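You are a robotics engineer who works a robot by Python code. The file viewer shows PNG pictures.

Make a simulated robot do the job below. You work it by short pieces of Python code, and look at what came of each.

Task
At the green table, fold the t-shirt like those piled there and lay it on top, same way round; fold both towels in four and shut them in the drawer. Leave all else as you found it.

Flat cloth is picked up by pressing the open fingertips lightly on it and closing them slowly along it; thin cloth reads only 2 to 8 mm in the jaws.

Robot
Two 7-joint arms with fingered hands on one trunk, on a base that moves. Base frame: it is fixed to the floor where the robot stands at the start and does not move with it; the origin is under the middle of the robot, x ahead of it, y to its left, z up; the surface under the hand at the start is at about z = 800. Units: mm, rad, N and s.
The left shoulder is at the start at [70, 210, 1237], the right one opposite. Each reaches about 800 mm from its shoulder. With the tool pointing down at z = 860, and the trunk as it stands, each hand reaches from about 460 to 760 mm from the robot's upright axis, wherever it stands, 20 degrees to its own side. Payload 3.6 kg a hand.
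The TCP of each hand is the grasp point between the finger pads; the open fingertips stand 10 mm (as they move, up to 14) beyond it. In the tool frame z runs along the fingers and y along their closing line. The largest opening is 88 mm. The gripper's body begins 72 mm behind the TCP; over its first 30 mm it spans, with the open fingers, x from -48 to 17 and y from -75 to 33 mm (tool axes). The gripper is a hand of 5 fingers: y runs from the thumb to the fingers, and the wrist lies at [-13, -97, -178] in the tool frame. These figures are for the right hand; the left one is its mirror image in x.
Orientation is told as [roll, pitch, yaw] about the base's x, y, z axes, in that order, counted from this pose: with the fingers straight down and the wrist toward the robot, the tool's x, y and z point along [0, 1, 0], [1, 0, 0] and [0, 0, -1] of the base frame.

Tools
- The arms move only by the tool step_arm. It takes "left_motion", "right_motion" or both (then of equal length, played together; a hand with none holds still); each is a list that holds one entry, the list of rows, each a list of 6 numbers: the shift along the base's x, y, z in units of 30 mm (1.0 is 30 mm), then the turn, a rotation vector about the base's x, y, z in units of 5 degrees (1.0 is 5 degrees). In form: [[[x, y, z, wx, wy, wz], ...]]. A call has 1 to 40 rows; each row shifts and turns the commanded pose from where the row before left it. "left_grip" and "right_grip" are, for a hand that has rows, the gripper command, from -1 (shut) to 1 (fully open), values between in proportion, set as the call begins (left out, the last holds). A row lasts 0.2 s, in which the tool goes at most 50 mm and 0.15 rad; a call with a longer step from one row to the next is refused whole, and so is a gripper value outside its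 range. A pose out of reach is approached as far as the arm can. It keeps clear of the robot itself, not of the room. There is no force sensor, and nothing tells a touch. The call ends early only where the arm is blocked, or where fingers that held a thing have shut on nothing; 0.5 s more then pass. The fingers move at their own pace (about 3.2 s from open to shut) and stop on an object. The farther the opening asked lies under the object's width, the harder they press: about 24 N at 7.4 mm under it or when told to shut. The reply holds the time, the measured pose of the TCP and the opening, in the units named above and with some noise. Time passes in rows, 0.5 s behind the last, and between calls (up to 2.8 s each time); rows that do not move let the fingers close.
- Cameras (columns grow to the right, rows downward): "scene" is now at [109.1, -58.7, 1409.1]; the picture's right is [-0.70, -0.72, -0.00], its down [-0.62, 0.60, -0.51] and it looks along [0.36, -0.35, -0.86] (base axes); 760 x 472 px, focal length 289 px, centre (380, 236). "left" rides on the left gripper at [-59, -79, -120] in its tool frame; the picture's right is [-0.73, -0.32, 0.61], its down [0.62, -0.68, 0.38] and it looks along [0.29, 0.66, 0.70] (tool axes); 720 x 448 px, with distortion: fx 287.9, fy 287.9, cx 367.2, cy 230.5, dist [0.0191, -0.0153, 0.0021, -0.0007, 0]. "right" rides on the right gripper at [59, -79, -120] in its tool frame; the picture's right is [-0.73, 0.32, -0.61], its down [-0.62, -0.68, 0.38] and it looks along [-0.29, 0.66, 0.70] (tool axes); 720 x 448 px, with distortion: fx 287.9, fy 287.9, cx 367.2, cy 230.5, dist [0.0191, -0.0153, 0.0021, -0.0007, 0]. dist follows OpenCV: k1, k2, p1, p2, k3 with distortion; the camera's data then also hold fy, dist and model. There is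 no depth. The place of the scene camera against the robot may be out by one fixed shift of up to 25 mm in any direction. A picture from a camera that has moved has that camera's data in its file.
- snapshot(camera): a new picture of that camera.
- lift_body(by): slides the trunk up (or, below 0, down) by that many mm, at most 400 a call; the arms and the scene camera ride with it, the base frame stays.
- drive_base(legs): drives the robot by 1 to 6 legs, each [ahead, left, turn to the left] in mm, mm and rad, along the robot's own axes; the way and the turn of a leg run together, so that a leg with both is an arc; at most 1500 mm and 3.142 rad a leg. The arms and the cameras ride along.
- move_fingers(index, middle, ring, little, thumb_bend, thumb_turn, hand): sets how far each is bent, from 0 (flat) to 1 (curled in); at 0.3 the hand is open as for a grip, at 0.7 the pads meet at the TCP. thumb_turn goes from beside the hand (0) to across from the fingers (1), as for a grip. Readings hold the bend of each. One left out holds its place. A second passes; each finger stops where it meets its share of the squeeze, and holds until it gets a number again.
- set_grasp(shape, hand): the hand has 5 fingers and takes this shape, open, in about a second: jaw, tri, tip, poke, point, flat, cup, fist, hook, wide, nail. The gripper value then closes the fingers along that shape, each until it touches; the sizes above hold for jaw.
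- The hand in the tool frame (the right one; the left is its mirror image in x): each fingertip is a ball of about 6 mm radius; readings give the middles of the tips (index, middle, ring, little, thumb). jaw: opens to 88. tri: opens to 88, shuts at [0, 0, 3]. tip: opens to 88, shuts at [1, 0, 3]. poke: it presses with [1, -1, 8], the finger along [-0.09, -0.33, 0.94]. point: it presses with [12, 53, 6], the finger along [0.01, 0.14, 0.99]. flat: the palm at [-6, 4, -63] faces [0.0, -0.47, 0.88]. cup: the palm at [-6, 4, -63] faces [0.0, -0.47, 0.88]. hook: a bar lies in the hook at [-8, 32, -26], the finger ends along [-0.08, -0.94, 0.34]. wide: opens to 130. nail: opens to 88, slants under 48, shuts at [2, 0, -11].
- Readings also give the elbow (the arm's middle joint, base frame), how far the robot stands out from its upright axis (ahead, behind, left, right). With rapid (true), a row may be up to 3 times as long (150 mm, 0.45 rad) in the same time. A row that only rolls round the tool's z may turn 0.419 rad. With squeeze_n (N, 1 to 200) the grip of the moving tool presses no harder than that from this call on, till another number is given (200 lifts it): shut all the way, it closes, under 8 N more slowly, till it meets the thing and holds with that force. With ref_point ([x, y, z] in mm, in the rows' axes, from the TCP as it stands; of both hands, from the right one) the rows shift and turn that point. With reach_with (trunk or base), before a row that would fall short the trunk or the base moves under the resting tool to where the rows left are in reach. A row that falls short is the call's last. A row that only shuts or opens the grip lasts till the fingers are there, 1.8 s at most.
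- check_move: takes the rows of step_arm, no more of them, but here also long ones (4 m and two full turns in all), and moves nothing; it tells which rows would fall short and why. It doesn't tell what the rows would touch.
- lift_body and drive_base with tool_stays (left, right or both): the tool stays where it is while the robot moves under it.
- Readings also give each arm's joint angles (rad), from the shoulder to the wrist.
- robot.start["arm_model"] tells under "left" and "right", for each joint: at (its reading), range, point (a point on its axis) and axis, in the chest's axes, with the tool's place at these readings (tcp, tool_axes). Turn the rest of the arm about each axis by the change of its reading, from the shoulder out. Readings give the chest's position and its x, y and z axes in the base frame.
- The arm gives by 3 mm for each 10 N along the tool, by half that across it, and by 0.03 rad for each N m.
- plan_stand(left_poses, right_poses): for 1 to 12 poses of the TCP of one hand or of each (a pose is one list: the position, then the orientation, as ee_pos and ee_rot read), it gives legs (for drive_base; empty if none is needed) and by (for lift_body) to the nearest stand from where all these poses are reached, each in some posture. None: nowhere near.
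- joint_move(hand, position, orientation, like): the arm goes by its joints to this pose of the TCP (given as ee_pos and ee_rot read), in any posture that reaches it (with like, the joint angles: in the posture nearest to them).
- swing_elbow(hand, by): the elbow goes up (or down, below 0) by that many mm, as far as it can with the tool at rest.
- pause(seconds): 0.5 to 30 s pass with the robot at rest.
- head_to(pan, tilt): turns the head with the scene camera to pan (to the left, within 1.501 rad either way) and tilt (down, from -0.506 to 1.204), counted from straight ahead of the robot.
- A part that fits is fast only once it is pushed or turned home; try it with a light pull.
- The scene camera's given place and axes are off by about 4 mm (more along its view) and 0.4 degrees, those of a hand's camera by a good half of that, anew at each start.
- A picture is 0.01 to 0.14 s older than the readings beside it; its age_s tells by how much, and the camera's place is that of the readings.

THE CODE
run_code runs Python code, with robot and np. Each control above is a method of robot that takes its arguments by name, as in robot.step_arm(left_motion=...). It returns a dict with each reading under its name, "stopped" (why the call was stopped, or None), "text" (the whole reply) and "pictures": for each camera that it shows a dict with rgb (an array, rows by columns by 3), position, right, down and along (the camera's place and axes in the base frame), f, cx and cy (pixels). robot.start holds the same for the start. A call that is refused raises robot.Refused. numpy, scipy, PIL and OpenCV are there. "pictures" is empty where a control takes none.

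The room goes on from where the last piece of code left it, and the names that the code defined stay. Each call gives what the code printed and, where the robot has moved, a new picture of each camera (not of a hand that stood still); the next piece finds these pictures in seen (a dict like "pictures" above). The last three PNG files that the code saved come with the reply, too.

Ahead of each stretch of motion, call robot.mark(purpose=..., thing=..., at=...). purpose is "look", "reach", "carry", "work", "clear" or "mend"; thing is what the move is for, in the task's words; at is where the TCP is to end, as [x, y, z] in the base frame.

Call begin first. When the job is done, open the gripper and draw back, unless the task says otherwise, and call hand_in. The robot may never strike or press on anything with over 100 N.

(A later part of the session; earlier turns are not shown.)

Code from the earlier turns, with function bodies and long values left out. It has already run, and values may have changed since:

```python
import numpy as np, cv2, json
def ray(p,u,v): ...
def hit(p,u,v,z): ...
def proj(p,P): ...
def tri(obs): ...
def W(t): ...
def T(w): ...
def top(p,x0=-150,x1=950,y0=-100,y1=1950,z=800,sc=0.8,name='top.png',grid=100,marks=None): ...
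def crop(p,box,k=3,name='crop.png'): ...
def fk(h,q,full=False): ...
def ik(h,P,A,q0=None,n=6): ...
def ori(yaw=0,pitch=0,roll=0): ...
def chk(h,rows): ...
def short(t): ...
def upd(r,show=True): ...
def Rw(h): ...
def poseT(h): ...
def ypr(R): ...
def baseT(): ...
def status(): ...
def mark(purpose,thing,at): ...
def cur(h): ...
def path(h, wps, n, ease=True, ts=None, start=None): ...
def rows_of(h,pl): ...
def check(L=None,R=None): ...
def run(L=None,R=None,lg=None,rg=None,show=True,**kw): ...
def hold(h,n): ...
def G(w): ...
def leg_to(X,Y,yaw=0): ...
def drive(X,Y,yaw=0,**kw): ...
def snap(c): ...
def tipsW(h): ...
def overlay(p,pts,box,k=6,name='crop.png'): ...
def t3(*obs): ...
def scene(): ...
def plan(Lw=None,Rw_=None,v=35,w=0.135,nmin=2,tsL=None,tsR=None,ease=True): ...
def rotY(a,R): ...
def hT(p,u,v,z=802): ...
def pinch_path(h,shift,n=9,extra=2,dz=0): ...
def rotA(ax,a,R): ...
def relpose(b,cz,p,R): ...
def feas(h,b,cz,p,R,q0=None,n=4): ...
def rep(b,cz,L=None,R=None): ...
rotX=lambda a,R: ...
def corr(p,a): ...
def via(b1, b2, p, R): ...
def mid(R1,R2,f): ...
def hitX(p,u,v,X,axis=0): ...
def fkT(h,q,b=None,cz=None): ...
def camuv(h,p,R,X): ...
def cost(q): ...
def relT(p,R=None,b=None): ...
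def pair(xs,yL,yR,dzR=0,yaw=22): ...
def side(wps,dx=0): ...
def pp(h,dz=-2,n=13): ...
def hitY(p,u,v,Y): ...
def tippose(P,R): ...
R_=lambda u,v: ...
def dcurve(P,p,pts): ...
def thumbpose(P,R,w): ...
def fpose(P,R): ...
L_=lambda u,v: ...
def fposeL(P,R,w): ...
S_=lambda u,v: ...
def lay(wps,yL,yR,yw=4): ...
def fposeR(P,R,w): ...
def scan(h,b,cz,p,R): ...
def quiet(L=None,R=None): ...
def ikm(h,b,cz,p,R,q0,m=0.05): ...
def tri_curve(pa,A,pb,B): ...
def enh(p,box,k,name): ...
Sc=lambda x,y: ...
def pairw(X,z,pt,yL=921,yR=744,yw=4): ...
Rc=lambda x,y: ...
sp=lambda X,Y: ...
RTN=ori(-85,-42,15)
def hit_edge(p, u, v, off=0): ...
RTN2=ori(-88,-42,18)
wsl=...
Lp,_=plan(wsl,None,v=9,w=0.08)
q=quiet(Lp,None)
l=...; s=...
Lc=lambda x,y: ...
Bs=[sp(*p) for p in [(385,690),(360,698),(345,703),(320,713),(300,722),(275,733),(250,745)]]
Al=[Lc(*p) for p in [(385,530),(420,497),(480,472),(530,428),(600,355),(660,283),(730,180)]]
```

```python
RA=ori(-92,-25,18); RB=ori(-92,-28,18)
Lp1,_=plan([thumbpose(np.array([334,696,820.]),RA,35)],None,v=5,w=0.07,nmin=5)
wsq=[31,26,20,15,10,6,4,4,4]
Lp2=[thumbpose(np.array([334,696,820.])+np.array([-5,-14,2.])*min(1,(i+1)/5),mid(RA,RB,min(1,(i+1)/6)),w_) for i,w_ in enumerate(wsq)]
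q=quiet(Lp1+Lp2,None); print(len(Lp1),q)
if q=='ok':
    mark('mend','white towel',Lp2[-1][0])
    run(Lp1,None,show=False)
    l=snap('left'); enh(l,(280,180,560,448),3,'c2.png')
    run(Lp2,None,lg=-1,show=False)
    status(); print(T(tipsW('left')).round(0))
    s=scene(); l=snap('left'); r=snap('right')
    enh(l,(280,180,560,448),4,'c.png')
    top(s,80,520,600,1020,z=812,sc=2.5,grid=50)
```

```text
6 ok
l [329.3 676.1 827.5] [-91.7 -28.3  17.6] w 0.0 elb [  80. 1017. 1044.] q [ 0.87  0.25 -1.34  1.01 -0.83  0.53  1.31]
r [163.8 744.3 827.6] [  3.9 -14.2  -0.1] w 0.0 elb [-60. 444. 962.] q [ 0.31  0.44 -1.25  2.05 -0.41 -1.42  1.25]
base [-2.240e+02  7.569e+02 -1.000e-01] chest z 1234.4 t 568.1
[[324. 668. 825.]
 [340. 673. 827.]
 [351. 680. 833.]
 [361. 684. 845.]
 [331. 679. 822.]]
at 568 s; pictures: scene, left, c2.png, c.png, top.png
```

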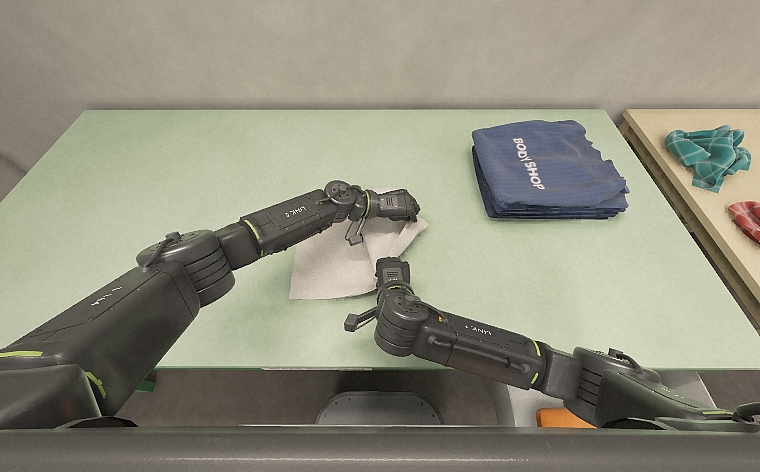

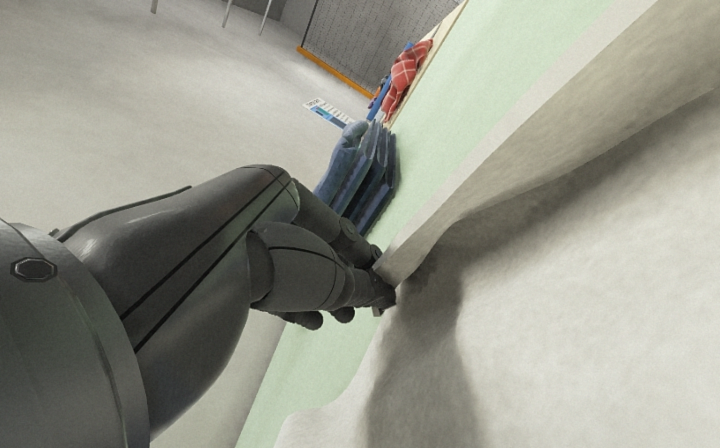

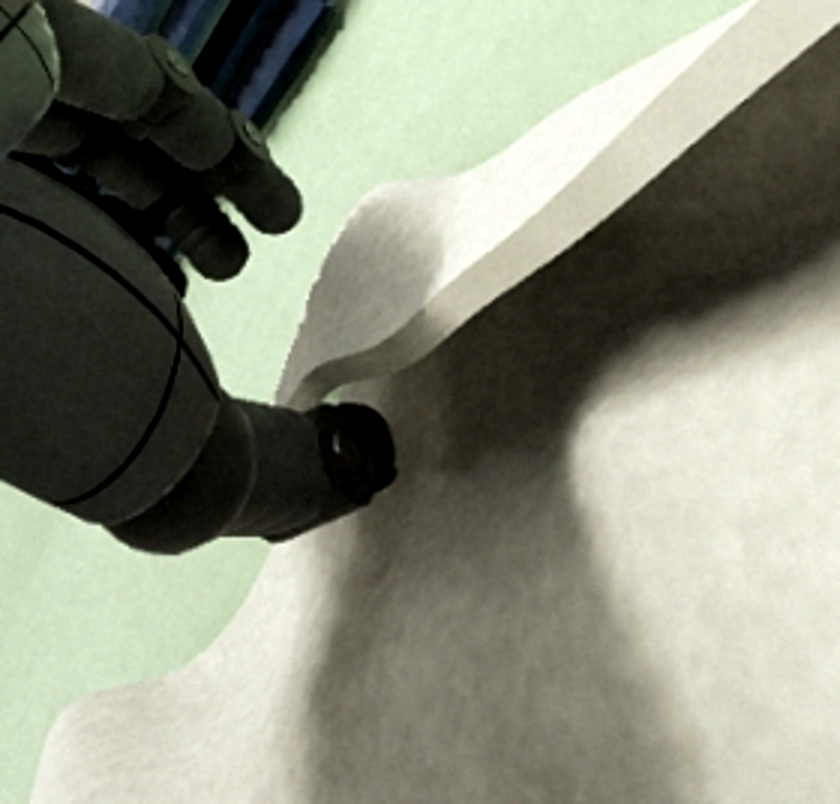

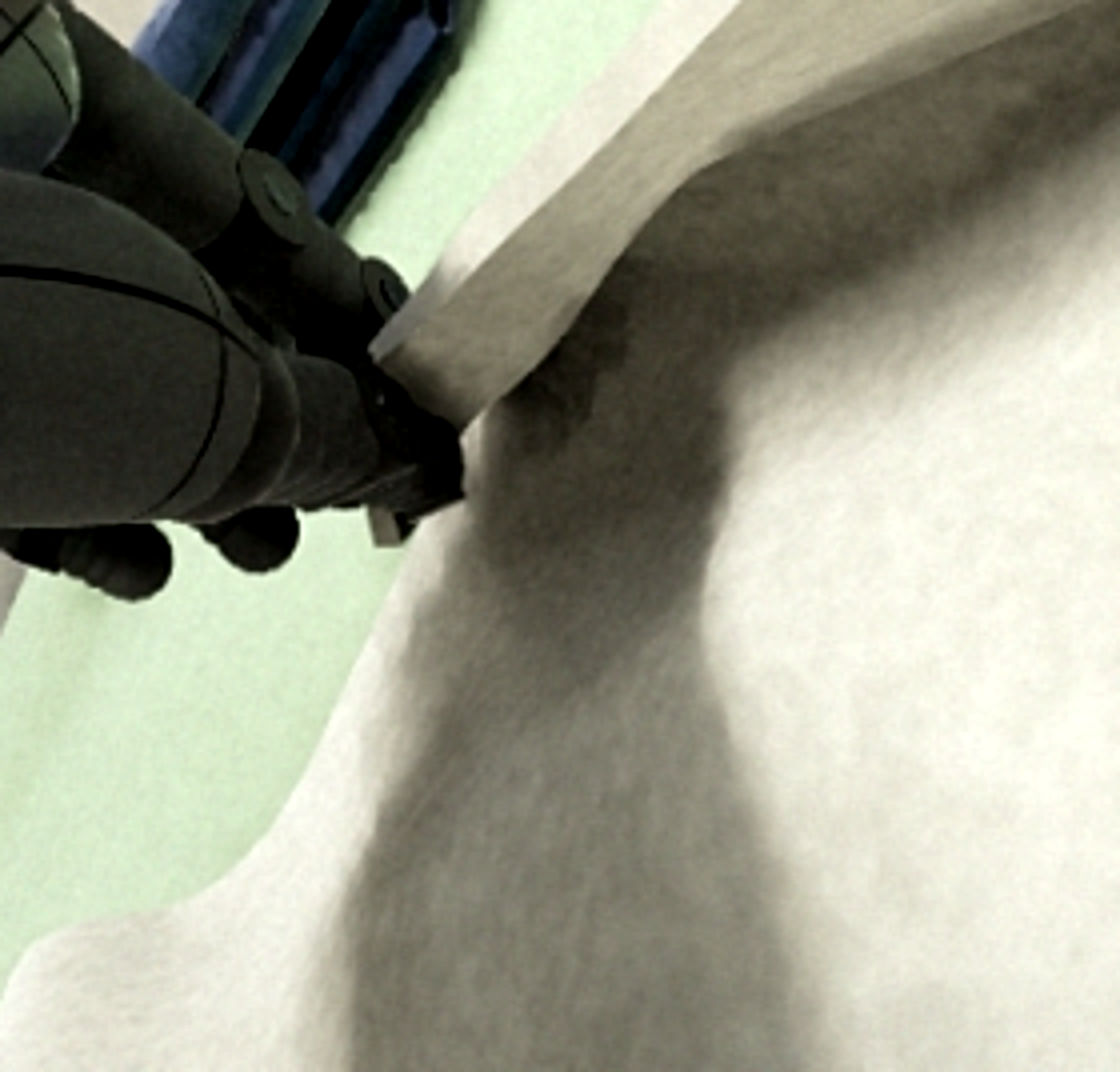

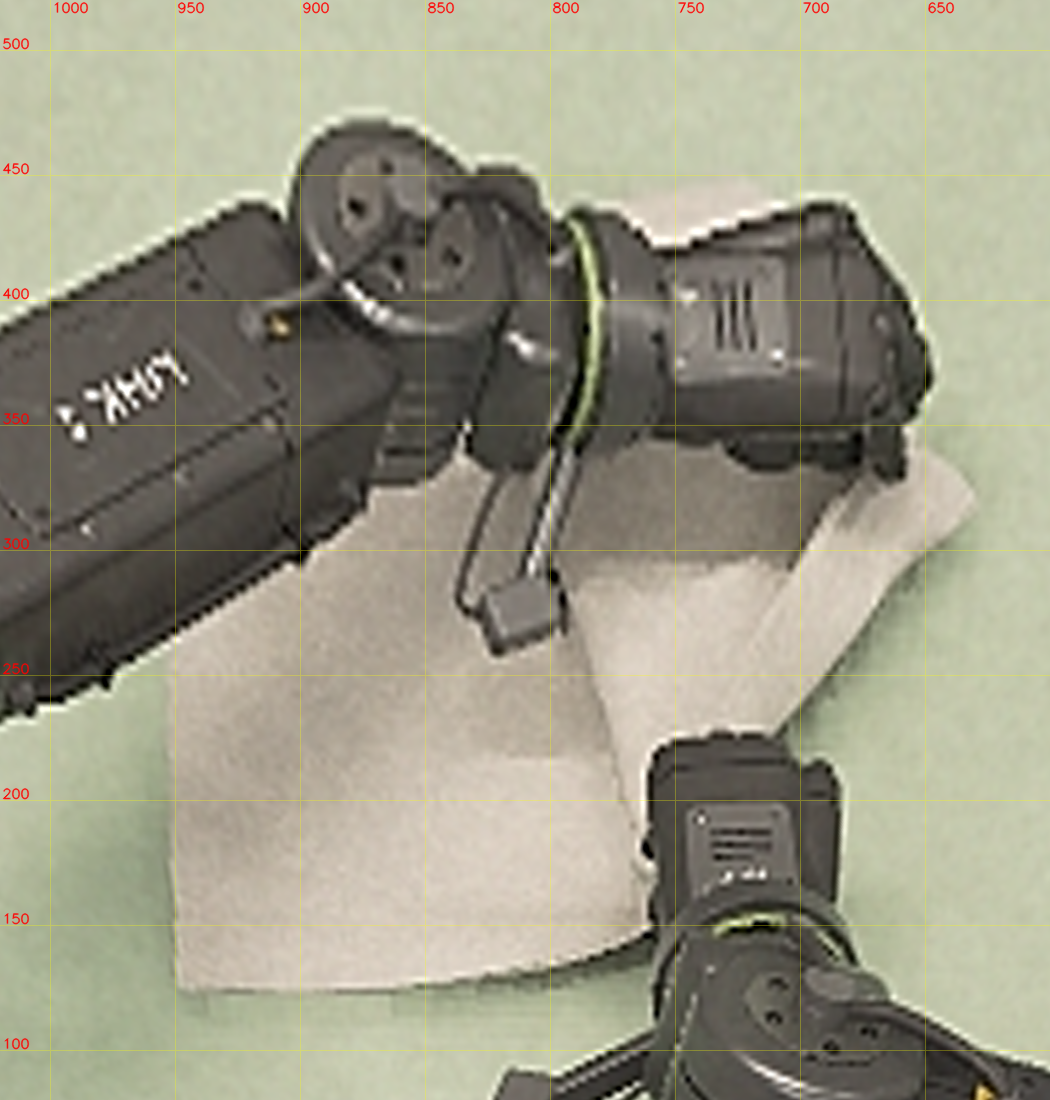

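```python
Lw=[(np.array([322,695,880.]),ori(-88,-26,16)),(np.array([295,795,945.]),ori(-62,-22,10)),(np.array([228,885,925.]),ori(-28,-18,4)),(np.array([180,930,872.]),ori(-10,-16,0))]
Lp,_=plan(Lw,None,v=20,w=0.1)
M_=cur('right')[0]
d=[np.linalg.norm(a[0]-M_) for a in Lp]
q=quiet(Lp,None); print(len(Lp),q,np.round(max(d)))
if q=='ok':
    mark('work','white towel',Lw[-1][0])
    run(Lp,None,show=False)
    status()
    s=scene(); l=snap('left'); r=snap('right')
    top(s,60,520,600,1060,z=806,sc=2.4,grid=50)
```

```text
25 ok 192.0
l [181.9 930.2 870.6] [ -9.9 -16.   -0.1] w 0.0 elb [  11. 1218. 1162.] q [ 1.25  1.02 -2.15  2.31 -0.23 -1.14  1.84]
r [163.9 745.  827.6] [  3.9 -14.2  -0.2] w 0.0 elb [-60. 444. 961.] q [ 0.31  0.44 -1.25  2.05 -0.41 -1.42  1.25]
base [-2.240e+02  7.569e+02 -1.000e-01] chest z 1233.6 t 574.4
at 574 s; pictures: scene, left, top.png
```

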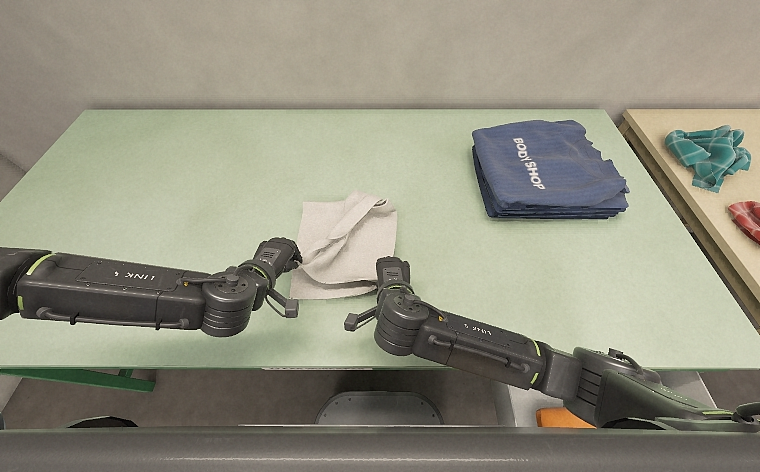

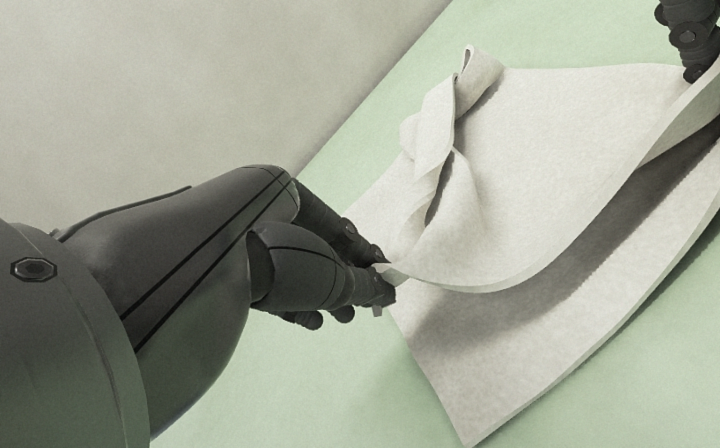

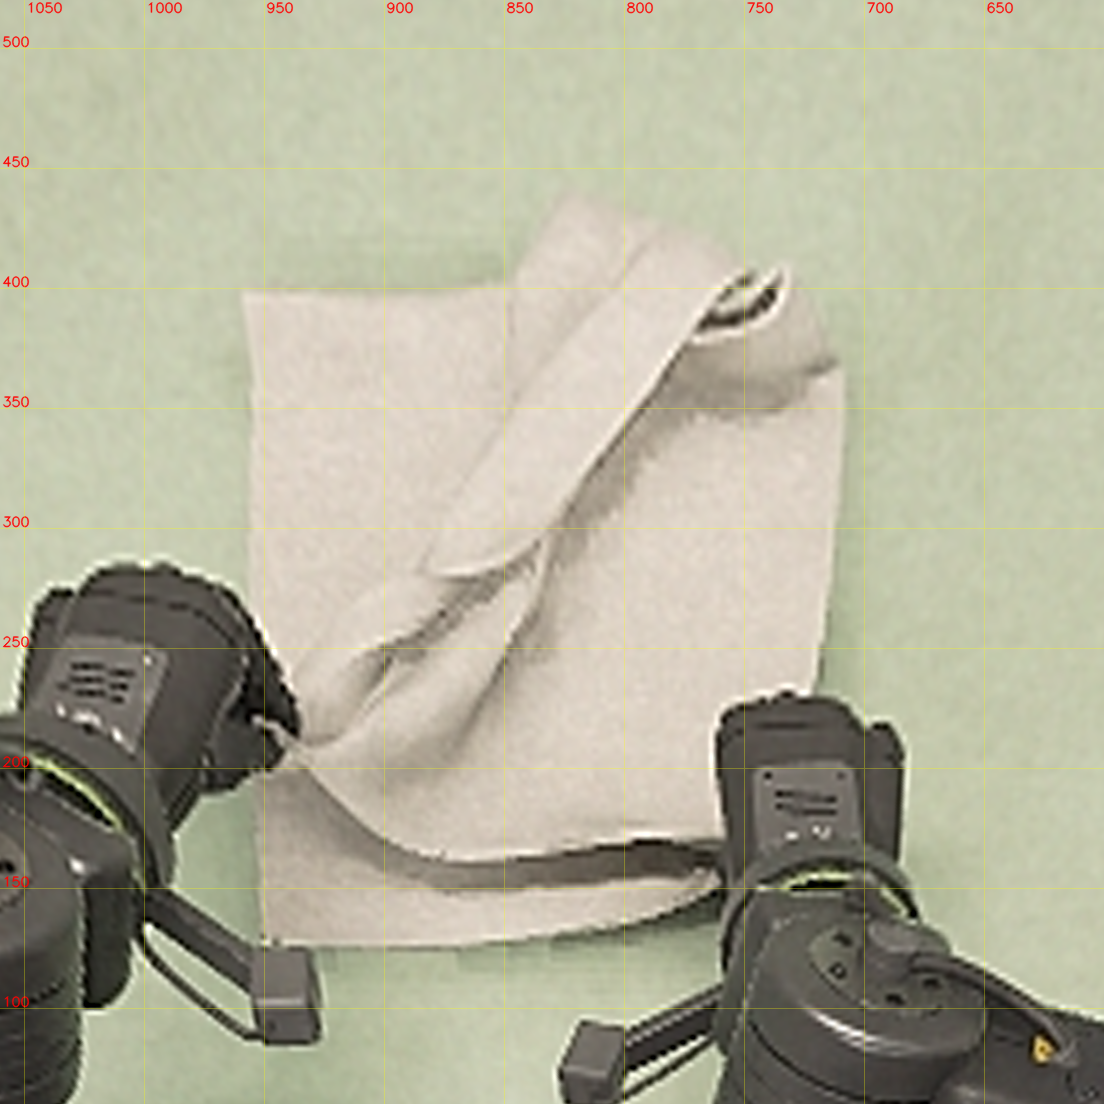

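```python
Lw=[(np.array([150,946,845.]),ori(-4,-18,0)),(np.array([137,953,820.]),ori(-2,-22,0))]
Lp,_=plan(Lw,None,v=12,w=0.1)
q=quiet(Lp,None); print(len(Lp),q)
if q=='ok':
    mark('work','white towel',Lw[-1][0])
    run(Lp,None,show=False)
    status()
    s=scene(); l=snap('left'); r=snap('right')
    top(s,60,520,600,1060,z=806,sc=2.4,grid=50)
    enh(l,(300,100,720,448),3,'c.png')
    enh(r,(0,0,420,400),3,'c3.png')
```

```text
8 ok
l [138.  952.  819.1] [ -1.7 -22.   -0.2] w 0.0 elb [ -35. 1218. 1101.] q [ 0.8   1.03 -1.98  2.22 -0.6  -1.31  1.96]
r [163.8 745.  827.7] [  3.9 -14.2  -0.2] w 0.0 elb [-60. 444. 962.] q [ 0.31  0.44 -1.25  2.05 -0.41 -1.41  1.25]
base [-2.240e+02  7.569e+02 -1.000e-01] chest z 1235.3 t 576.5
at 576 s; pictures: scene, left, top.png, c.png, c3.png
```

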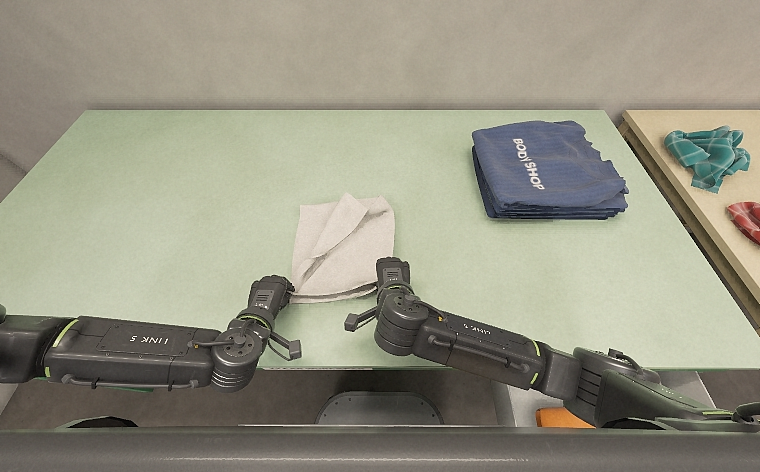

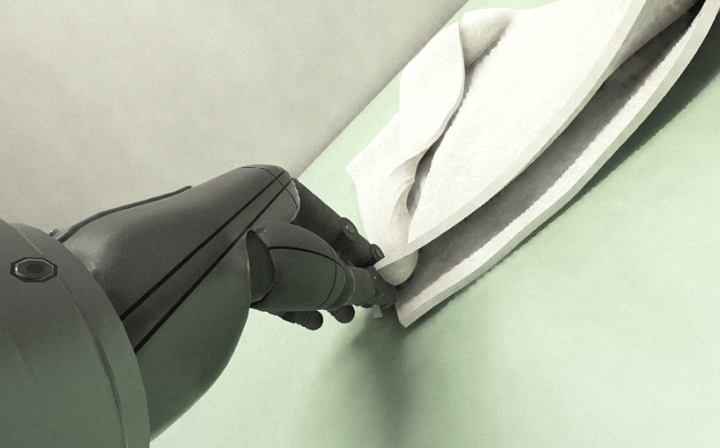

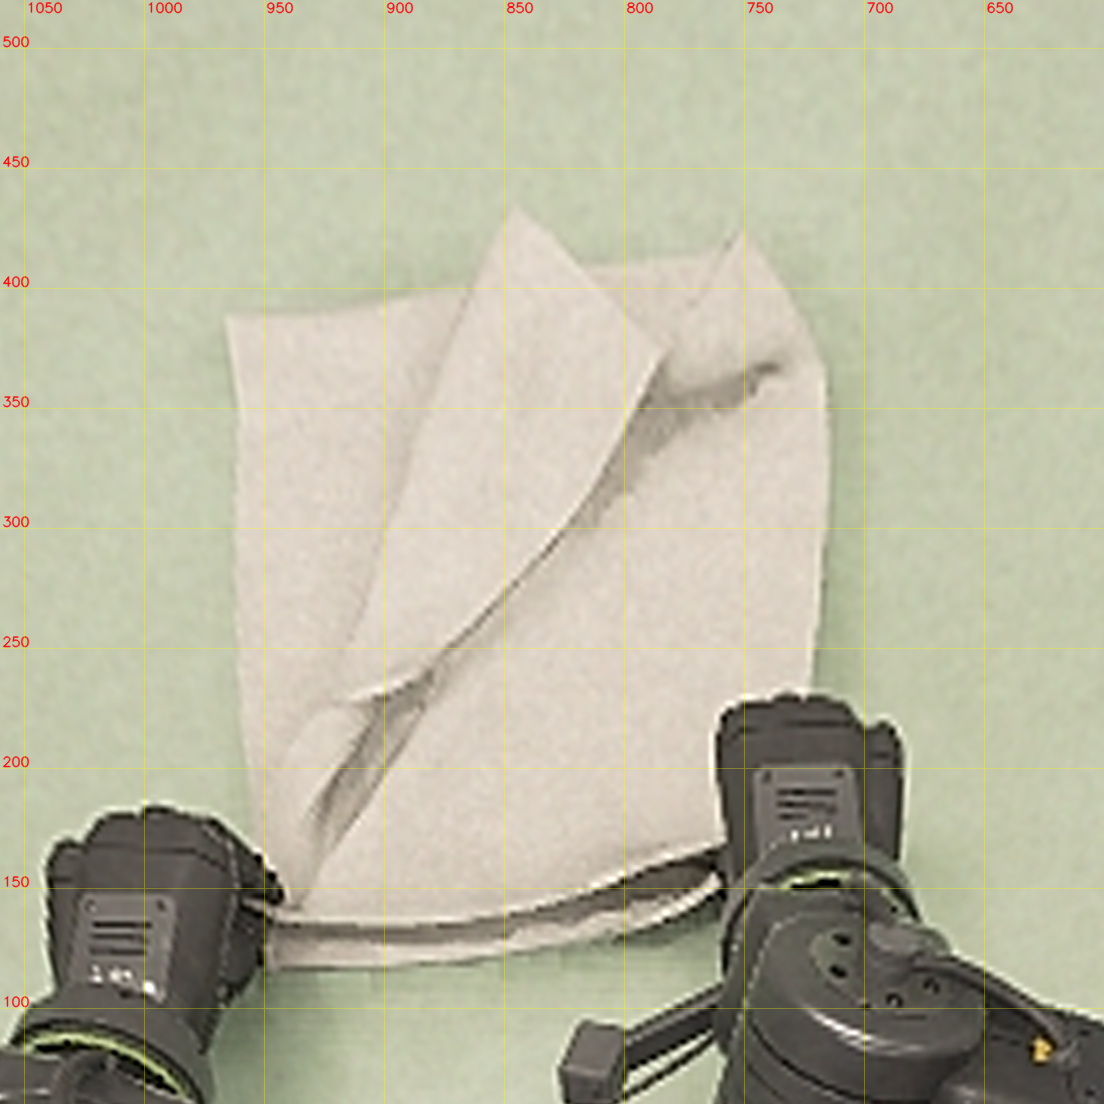

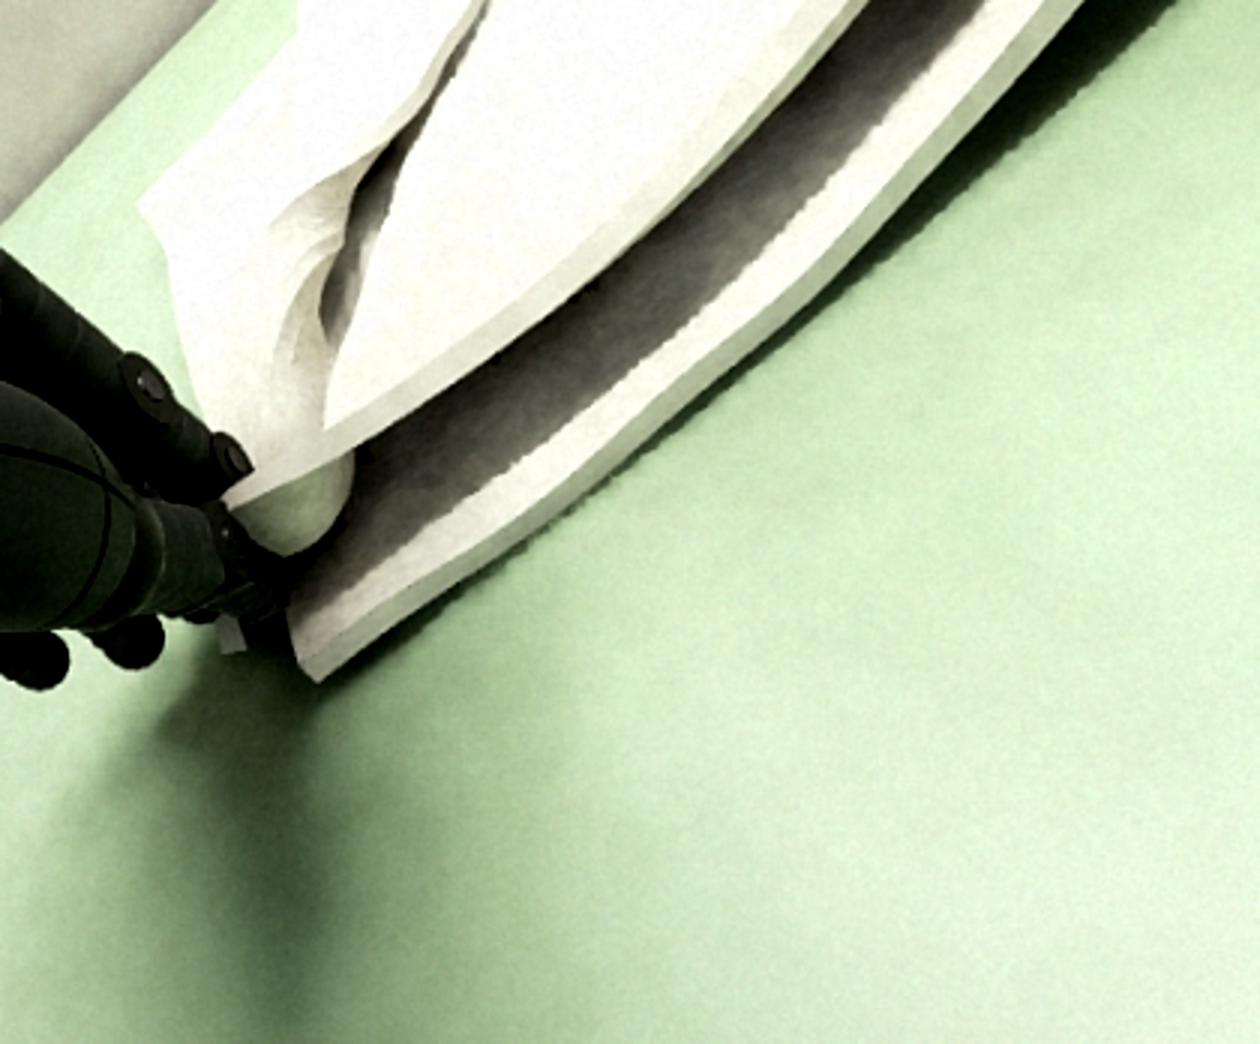

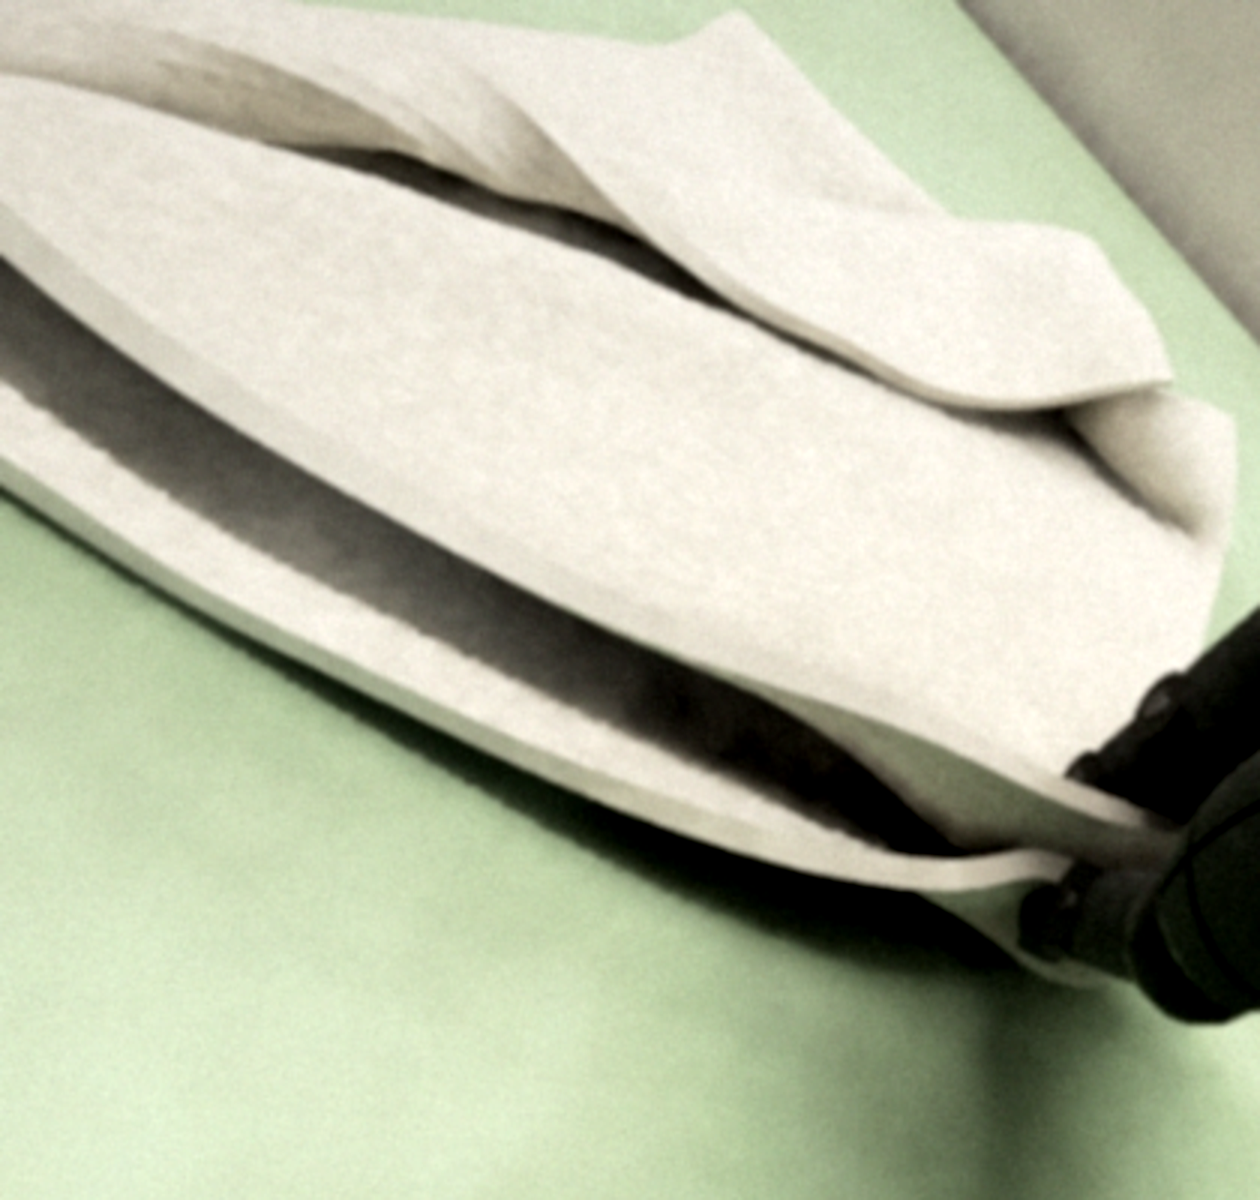

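```python
Lc=lambda x,y:(300+x/3,100+y/3)
print('A',hT(l,*Lc(318,683),z=801),[hT(l,*Lc(*p),z=801).round(0) for p in [(450,590),(600,480),(800,320)]])
Bs=[proj(s,W(np.array([X,Y,806.]))) for X,Y in [(138,945),(136,925),(135,900),(137,860),(143,830),(152,800),(165,770)]]
Al=[Lc(*p) for p in [(250,485),(330,432),(450,358),(600,245),(750,110)]]
_=tri_curve(l,Al,s,Bs)
print(T(tipsW('left')).round(0))
print("A' tip", hT(l,*Lc(232,645),z=817), hT(l,*Lc(232,645),z=822))
```

```text
A [119.30826044 951.06937549 801.        ] [array([119., 924., 801.]), array([119., 896., 801.]), array([122., 861., 801.])]
(383.3333333333333, 261.66666666666663) 0.1 [127. 935. 834.]
(410.0, 244.0) 0.1 [126. 921. 833.]
(450.0, 219.33333333333331) 0.1 [126. 900. 830.]
(500.0, 181.66666666666669) 0.2 [127. 875. 828.]
(550.0, 136.66666666666666) 0.1 [129. 851. 828.]
[[145. 946. 818.]
 [140. 961. 816.]
 [137. 975. 819.]
 [136. 988. 828.]
 [137. 951. 814.]]
A' tip [120.48746718 955.65662493 817.        ] [114.35459378 952.15317488 822.        ]
at 576 s; pictures: none, as the robot has not moved
```

```python
pl,Rl=cur('left')
Lp1,_=plan([(pl+np.array([-5,0,5.]),ori(-2,-12,0))],None,v=2,w=0.04,nmin=9)
Lp2=path('left',[(np.array([126,950,848.]),ori(-2,-10,0)),(np.array([134,910,848.]),ori(-3,-8,0))],8,ts=[0.45,1],start=Lp1[-1])
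q=quiet(Lp1+Lp2,None); print(len(Lp1),q)
if q=='ok':
    mark('work','white towel',Lp2[-1][0])
    run(Lp1+Lp2,None,lg=G(47),show=False)
    status()
    s=scene(); l=snap('left'); r=snap('right')
    top(s,60,520,600,1060,z=806,sc=2.4,grid=50)
    enh(l,(300,100,720,448),3,'c.png')
    enh(r,(0,0,420,400),3,'c3.png')
```

```text
9 ok
l [135.1 909.2 847.4] [-2.7 -8.  -0.4] w 46.0 elb [  -6. 1204. 1104.] q [ 0.9   0.96 -1.84  2.35 -0.12 -1.35  1.72]
r [163.9 744.8 827.7] [  3.9 -14.2  -0.2] w 0.0 elb [-60. 444. 961.] q [ 0.31  0.44 -1.25  2.05 -0.41 -1.42  1.25]
base [-2.240e+02  7.569e+02 -1.000e-01] chest z 1233.7 t 580.3
at 580 s; pictures: scene, left, top.png, c.png, c3.png
```

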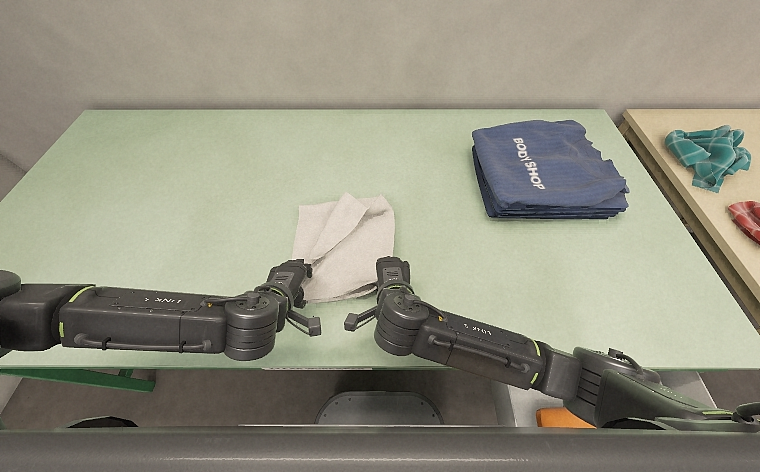

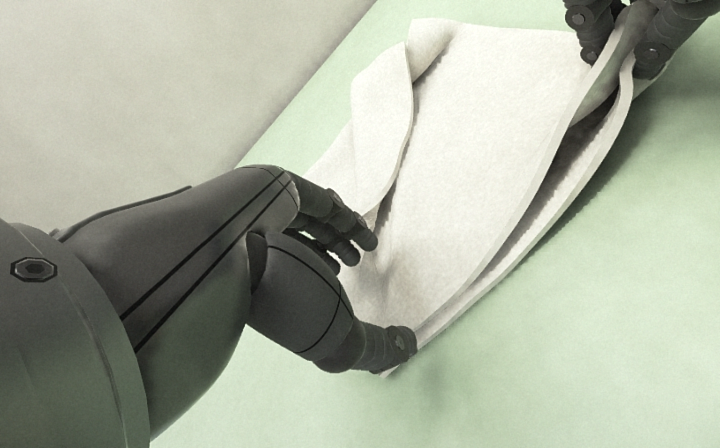

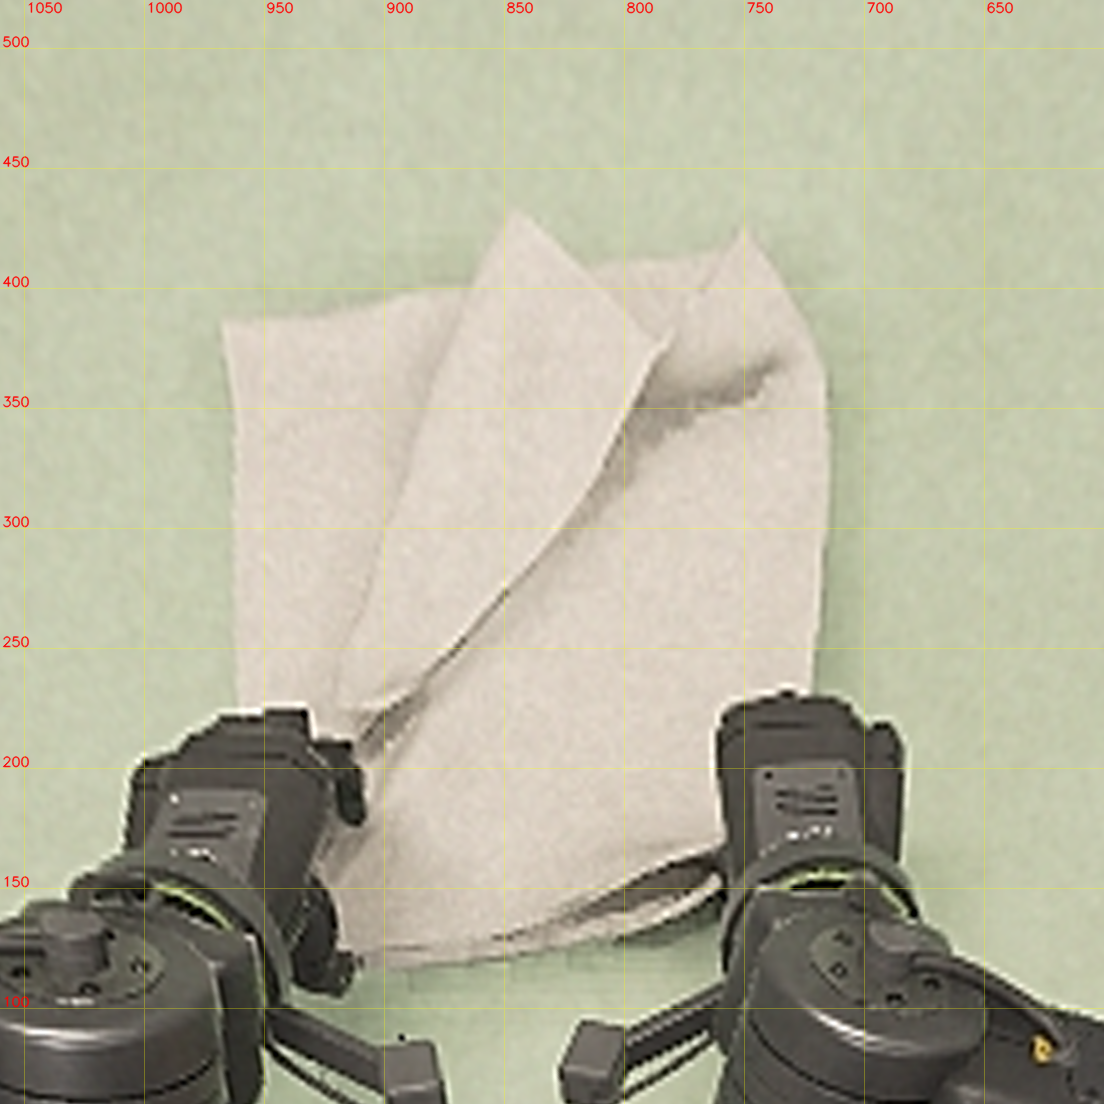

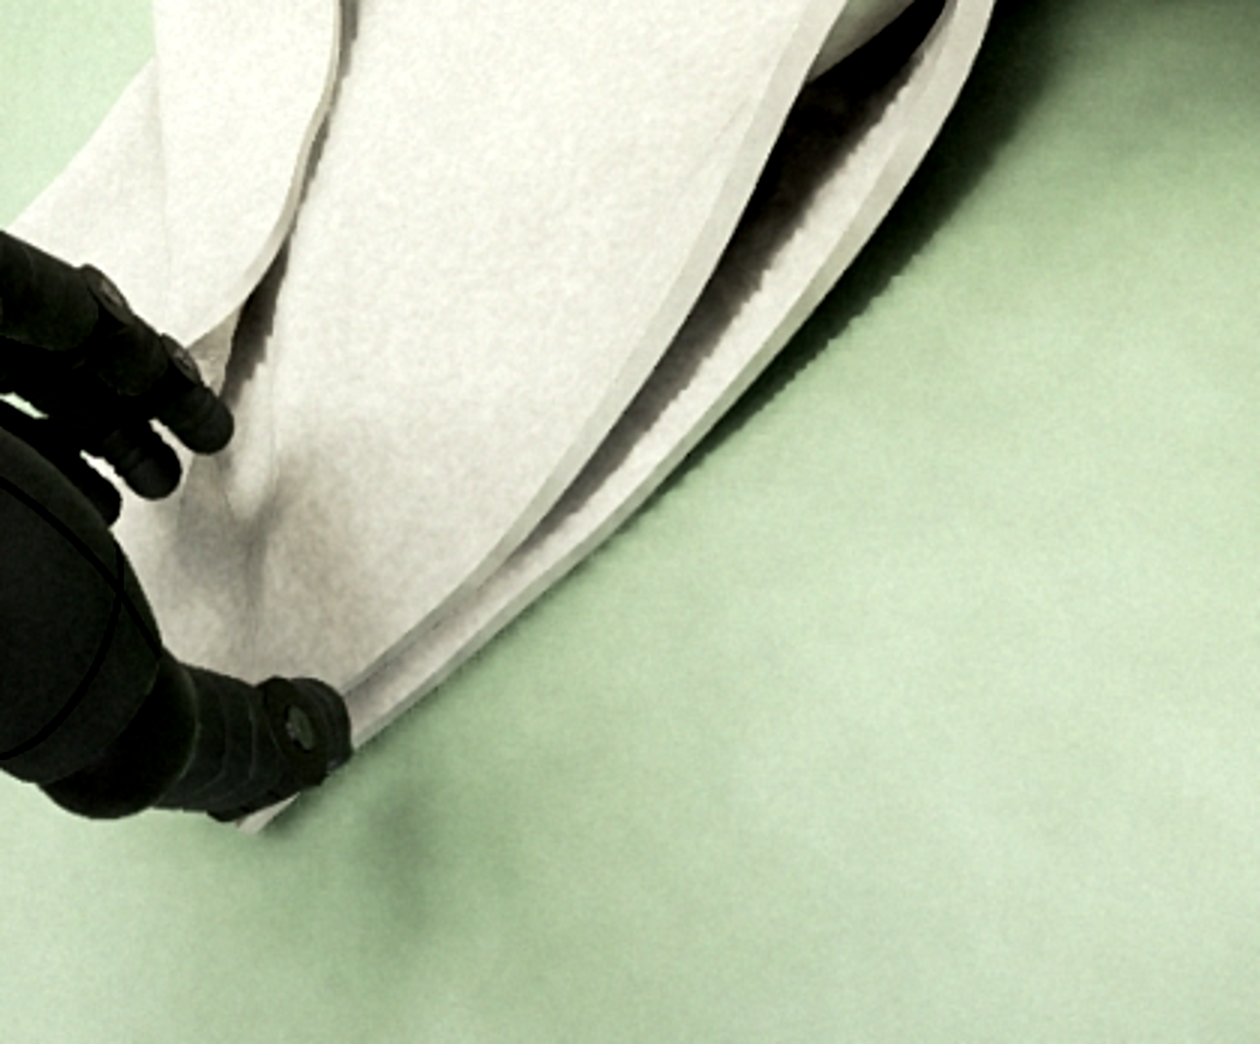

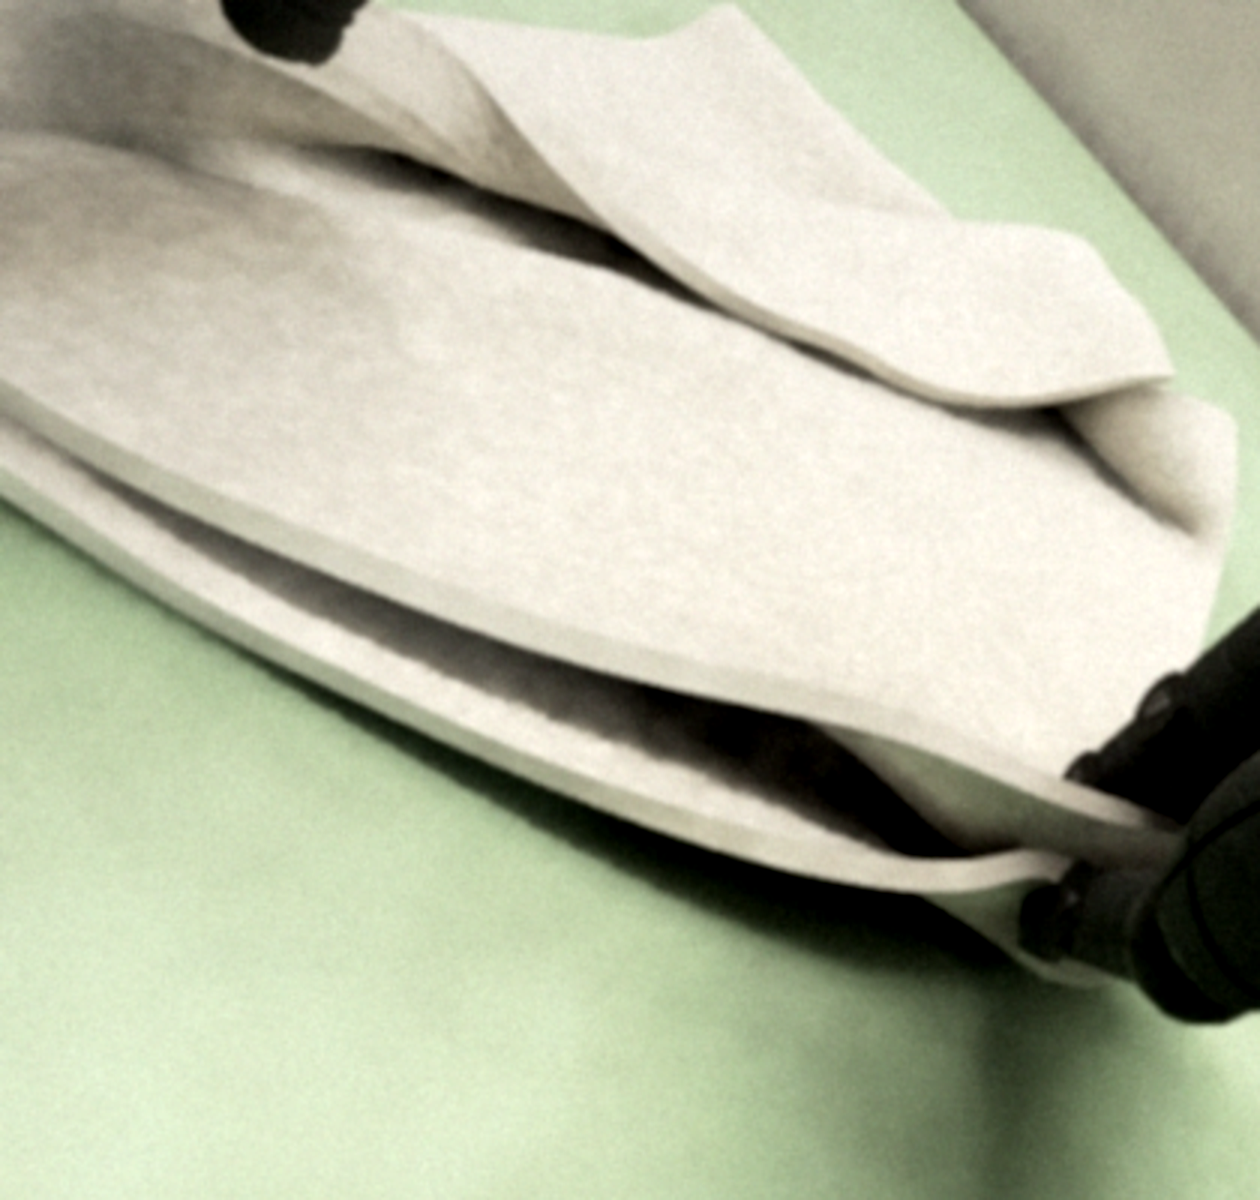

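```python
print('bot',[hT(l,*Lc(*p),z=801).round(0)[:2] for p in [(255,835),(360,745),(450,675),(540,600),(620,530)]])
print('top',[hT(l,*Lc(*p),z=810).round(0)[:2] for p in [(345,685),(430,615),(500,545)]])
print('valley',[hT(l,*Lc(*p),z=811).round(0)[:2] for p in [(250,650),(258,560),(272,470),(268,370)]])
print(fposeL(np.array([163,899,814.5]),ori(-6,-7,0),46)[0].round(1), thumbpose(np.array([106,905,807.5]),ori(-6,-7,0),46)[0].round(1))
R_a=ori(-6,-7,0); R_b=ori(-6,12,0)
F=np.array([163,899,814.2])
Lp1,_=plan([fposeL(F,R_a,46)],None,v=8,nmin=6)
wsq=[42,37,31,26,20,15,10,6,5,5]
Lp2=[fposeL(F,mid(R_a,R_b,min(1,(i+1)/8)),w_) for i,w_ in enumerate(wsq)]
print(quiet(Lp1+Lp2,None))
for (p_,R__),w_ in zip([Lp1[-1]]+Lp2,[46]+wsq): print(w_,(p_+R__@np.array([0,-(w_/2+6.5),3])).round(1),end=' | ')
```

```text
bot [array([115., 949.]), array([118., 920.]), array([118., 898.]), array([120., 876.]), array([122., 856.])]
top [array([124., 914.]), array([125., 893.]), array([128., 874.])]
valley [array([143., 930.]), array([161., 920.]), array([180., 907.]), array([209., 896.])]
[133.8 900.4 814.2] [134.8 902.  814.1]
ok
46 [105.  903.4 807.4] | 42 [108.8 903.  810.1] | 37 [113.6 902.5 812.6] | 31 [119.6 901.9 814.6] | 26 [124.6 901.3 816.2] | 20 [130.6 900.7 817.3] | 15 [135.7 900.2 818. ] | 10 [140.8 899.6 818.3] | 6 [144.9 899.2 818.3] | 5 [145.9 899.1 818.1] | 5 [145.9 899.1 818.1] |
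at 580 s; pictures: scene
```

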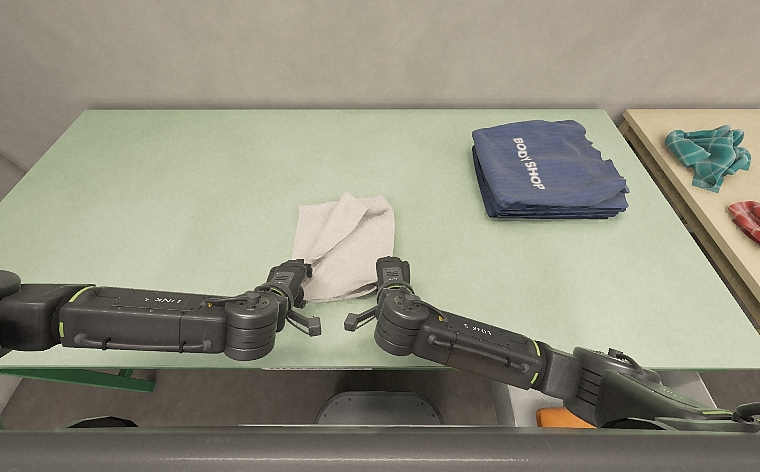

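```python
RS=ori(6,-42,-20)
pr,Rr=cur('right')
Lw=[thumbpose(np.array([76,893,816.]),RS,40)]
Rw_=[(np.array([160,768,922.]),ori(4,-14,-8))]
Lp,Rp=plan(Lw,Rw_,v=11,w=0.07)
q=quiet(Lp,Rp); print(len(Lp),q)
if q=='ok':
    mark('reach','white towel',Lw[-1][0])
    run(Lp,Rp,lg=G(40),show=False)
    status(); print(T(tipsW('left')).round(0))
    s=scene(); l=snap('left'); r=snap('right')
    top(s,60,520,600,1060,z=806,sc=2.4,grid=50)
    enh(l,(300,50,720,448),3,'c.png')
    enh(r,(0,100,420,448),3,'c3.png')
```

```text
13 ok
l [ 94.6 895.6 835.2] [  6.  -41.8 -20.1] w 40.2 elb [-108. 1202. 1038.] q [ 0.25  0.95 -1.65  2.1  -1.31 -1.31  2.23]
r [160.1 767.9 920. ] [  4.3 -14.1  -7.9] w 0.0 elb [-182.  608.  933.] q [-0.15 -0.13 -0.78  2.18 -0.78 -1.41  0.41]
base [-2.240e+02  7.569e+02 -1.000e-01] chest z 1234.1 t 583.2
[[115. 892. 851.]
 [117. 905. 848.]
 [118. 920. 847.]
 [114. 935. 852.]
 [ 77. 893. 816.]]
at 583 s; pictures: scene, right, left, top.png, c.png, c3.png
```

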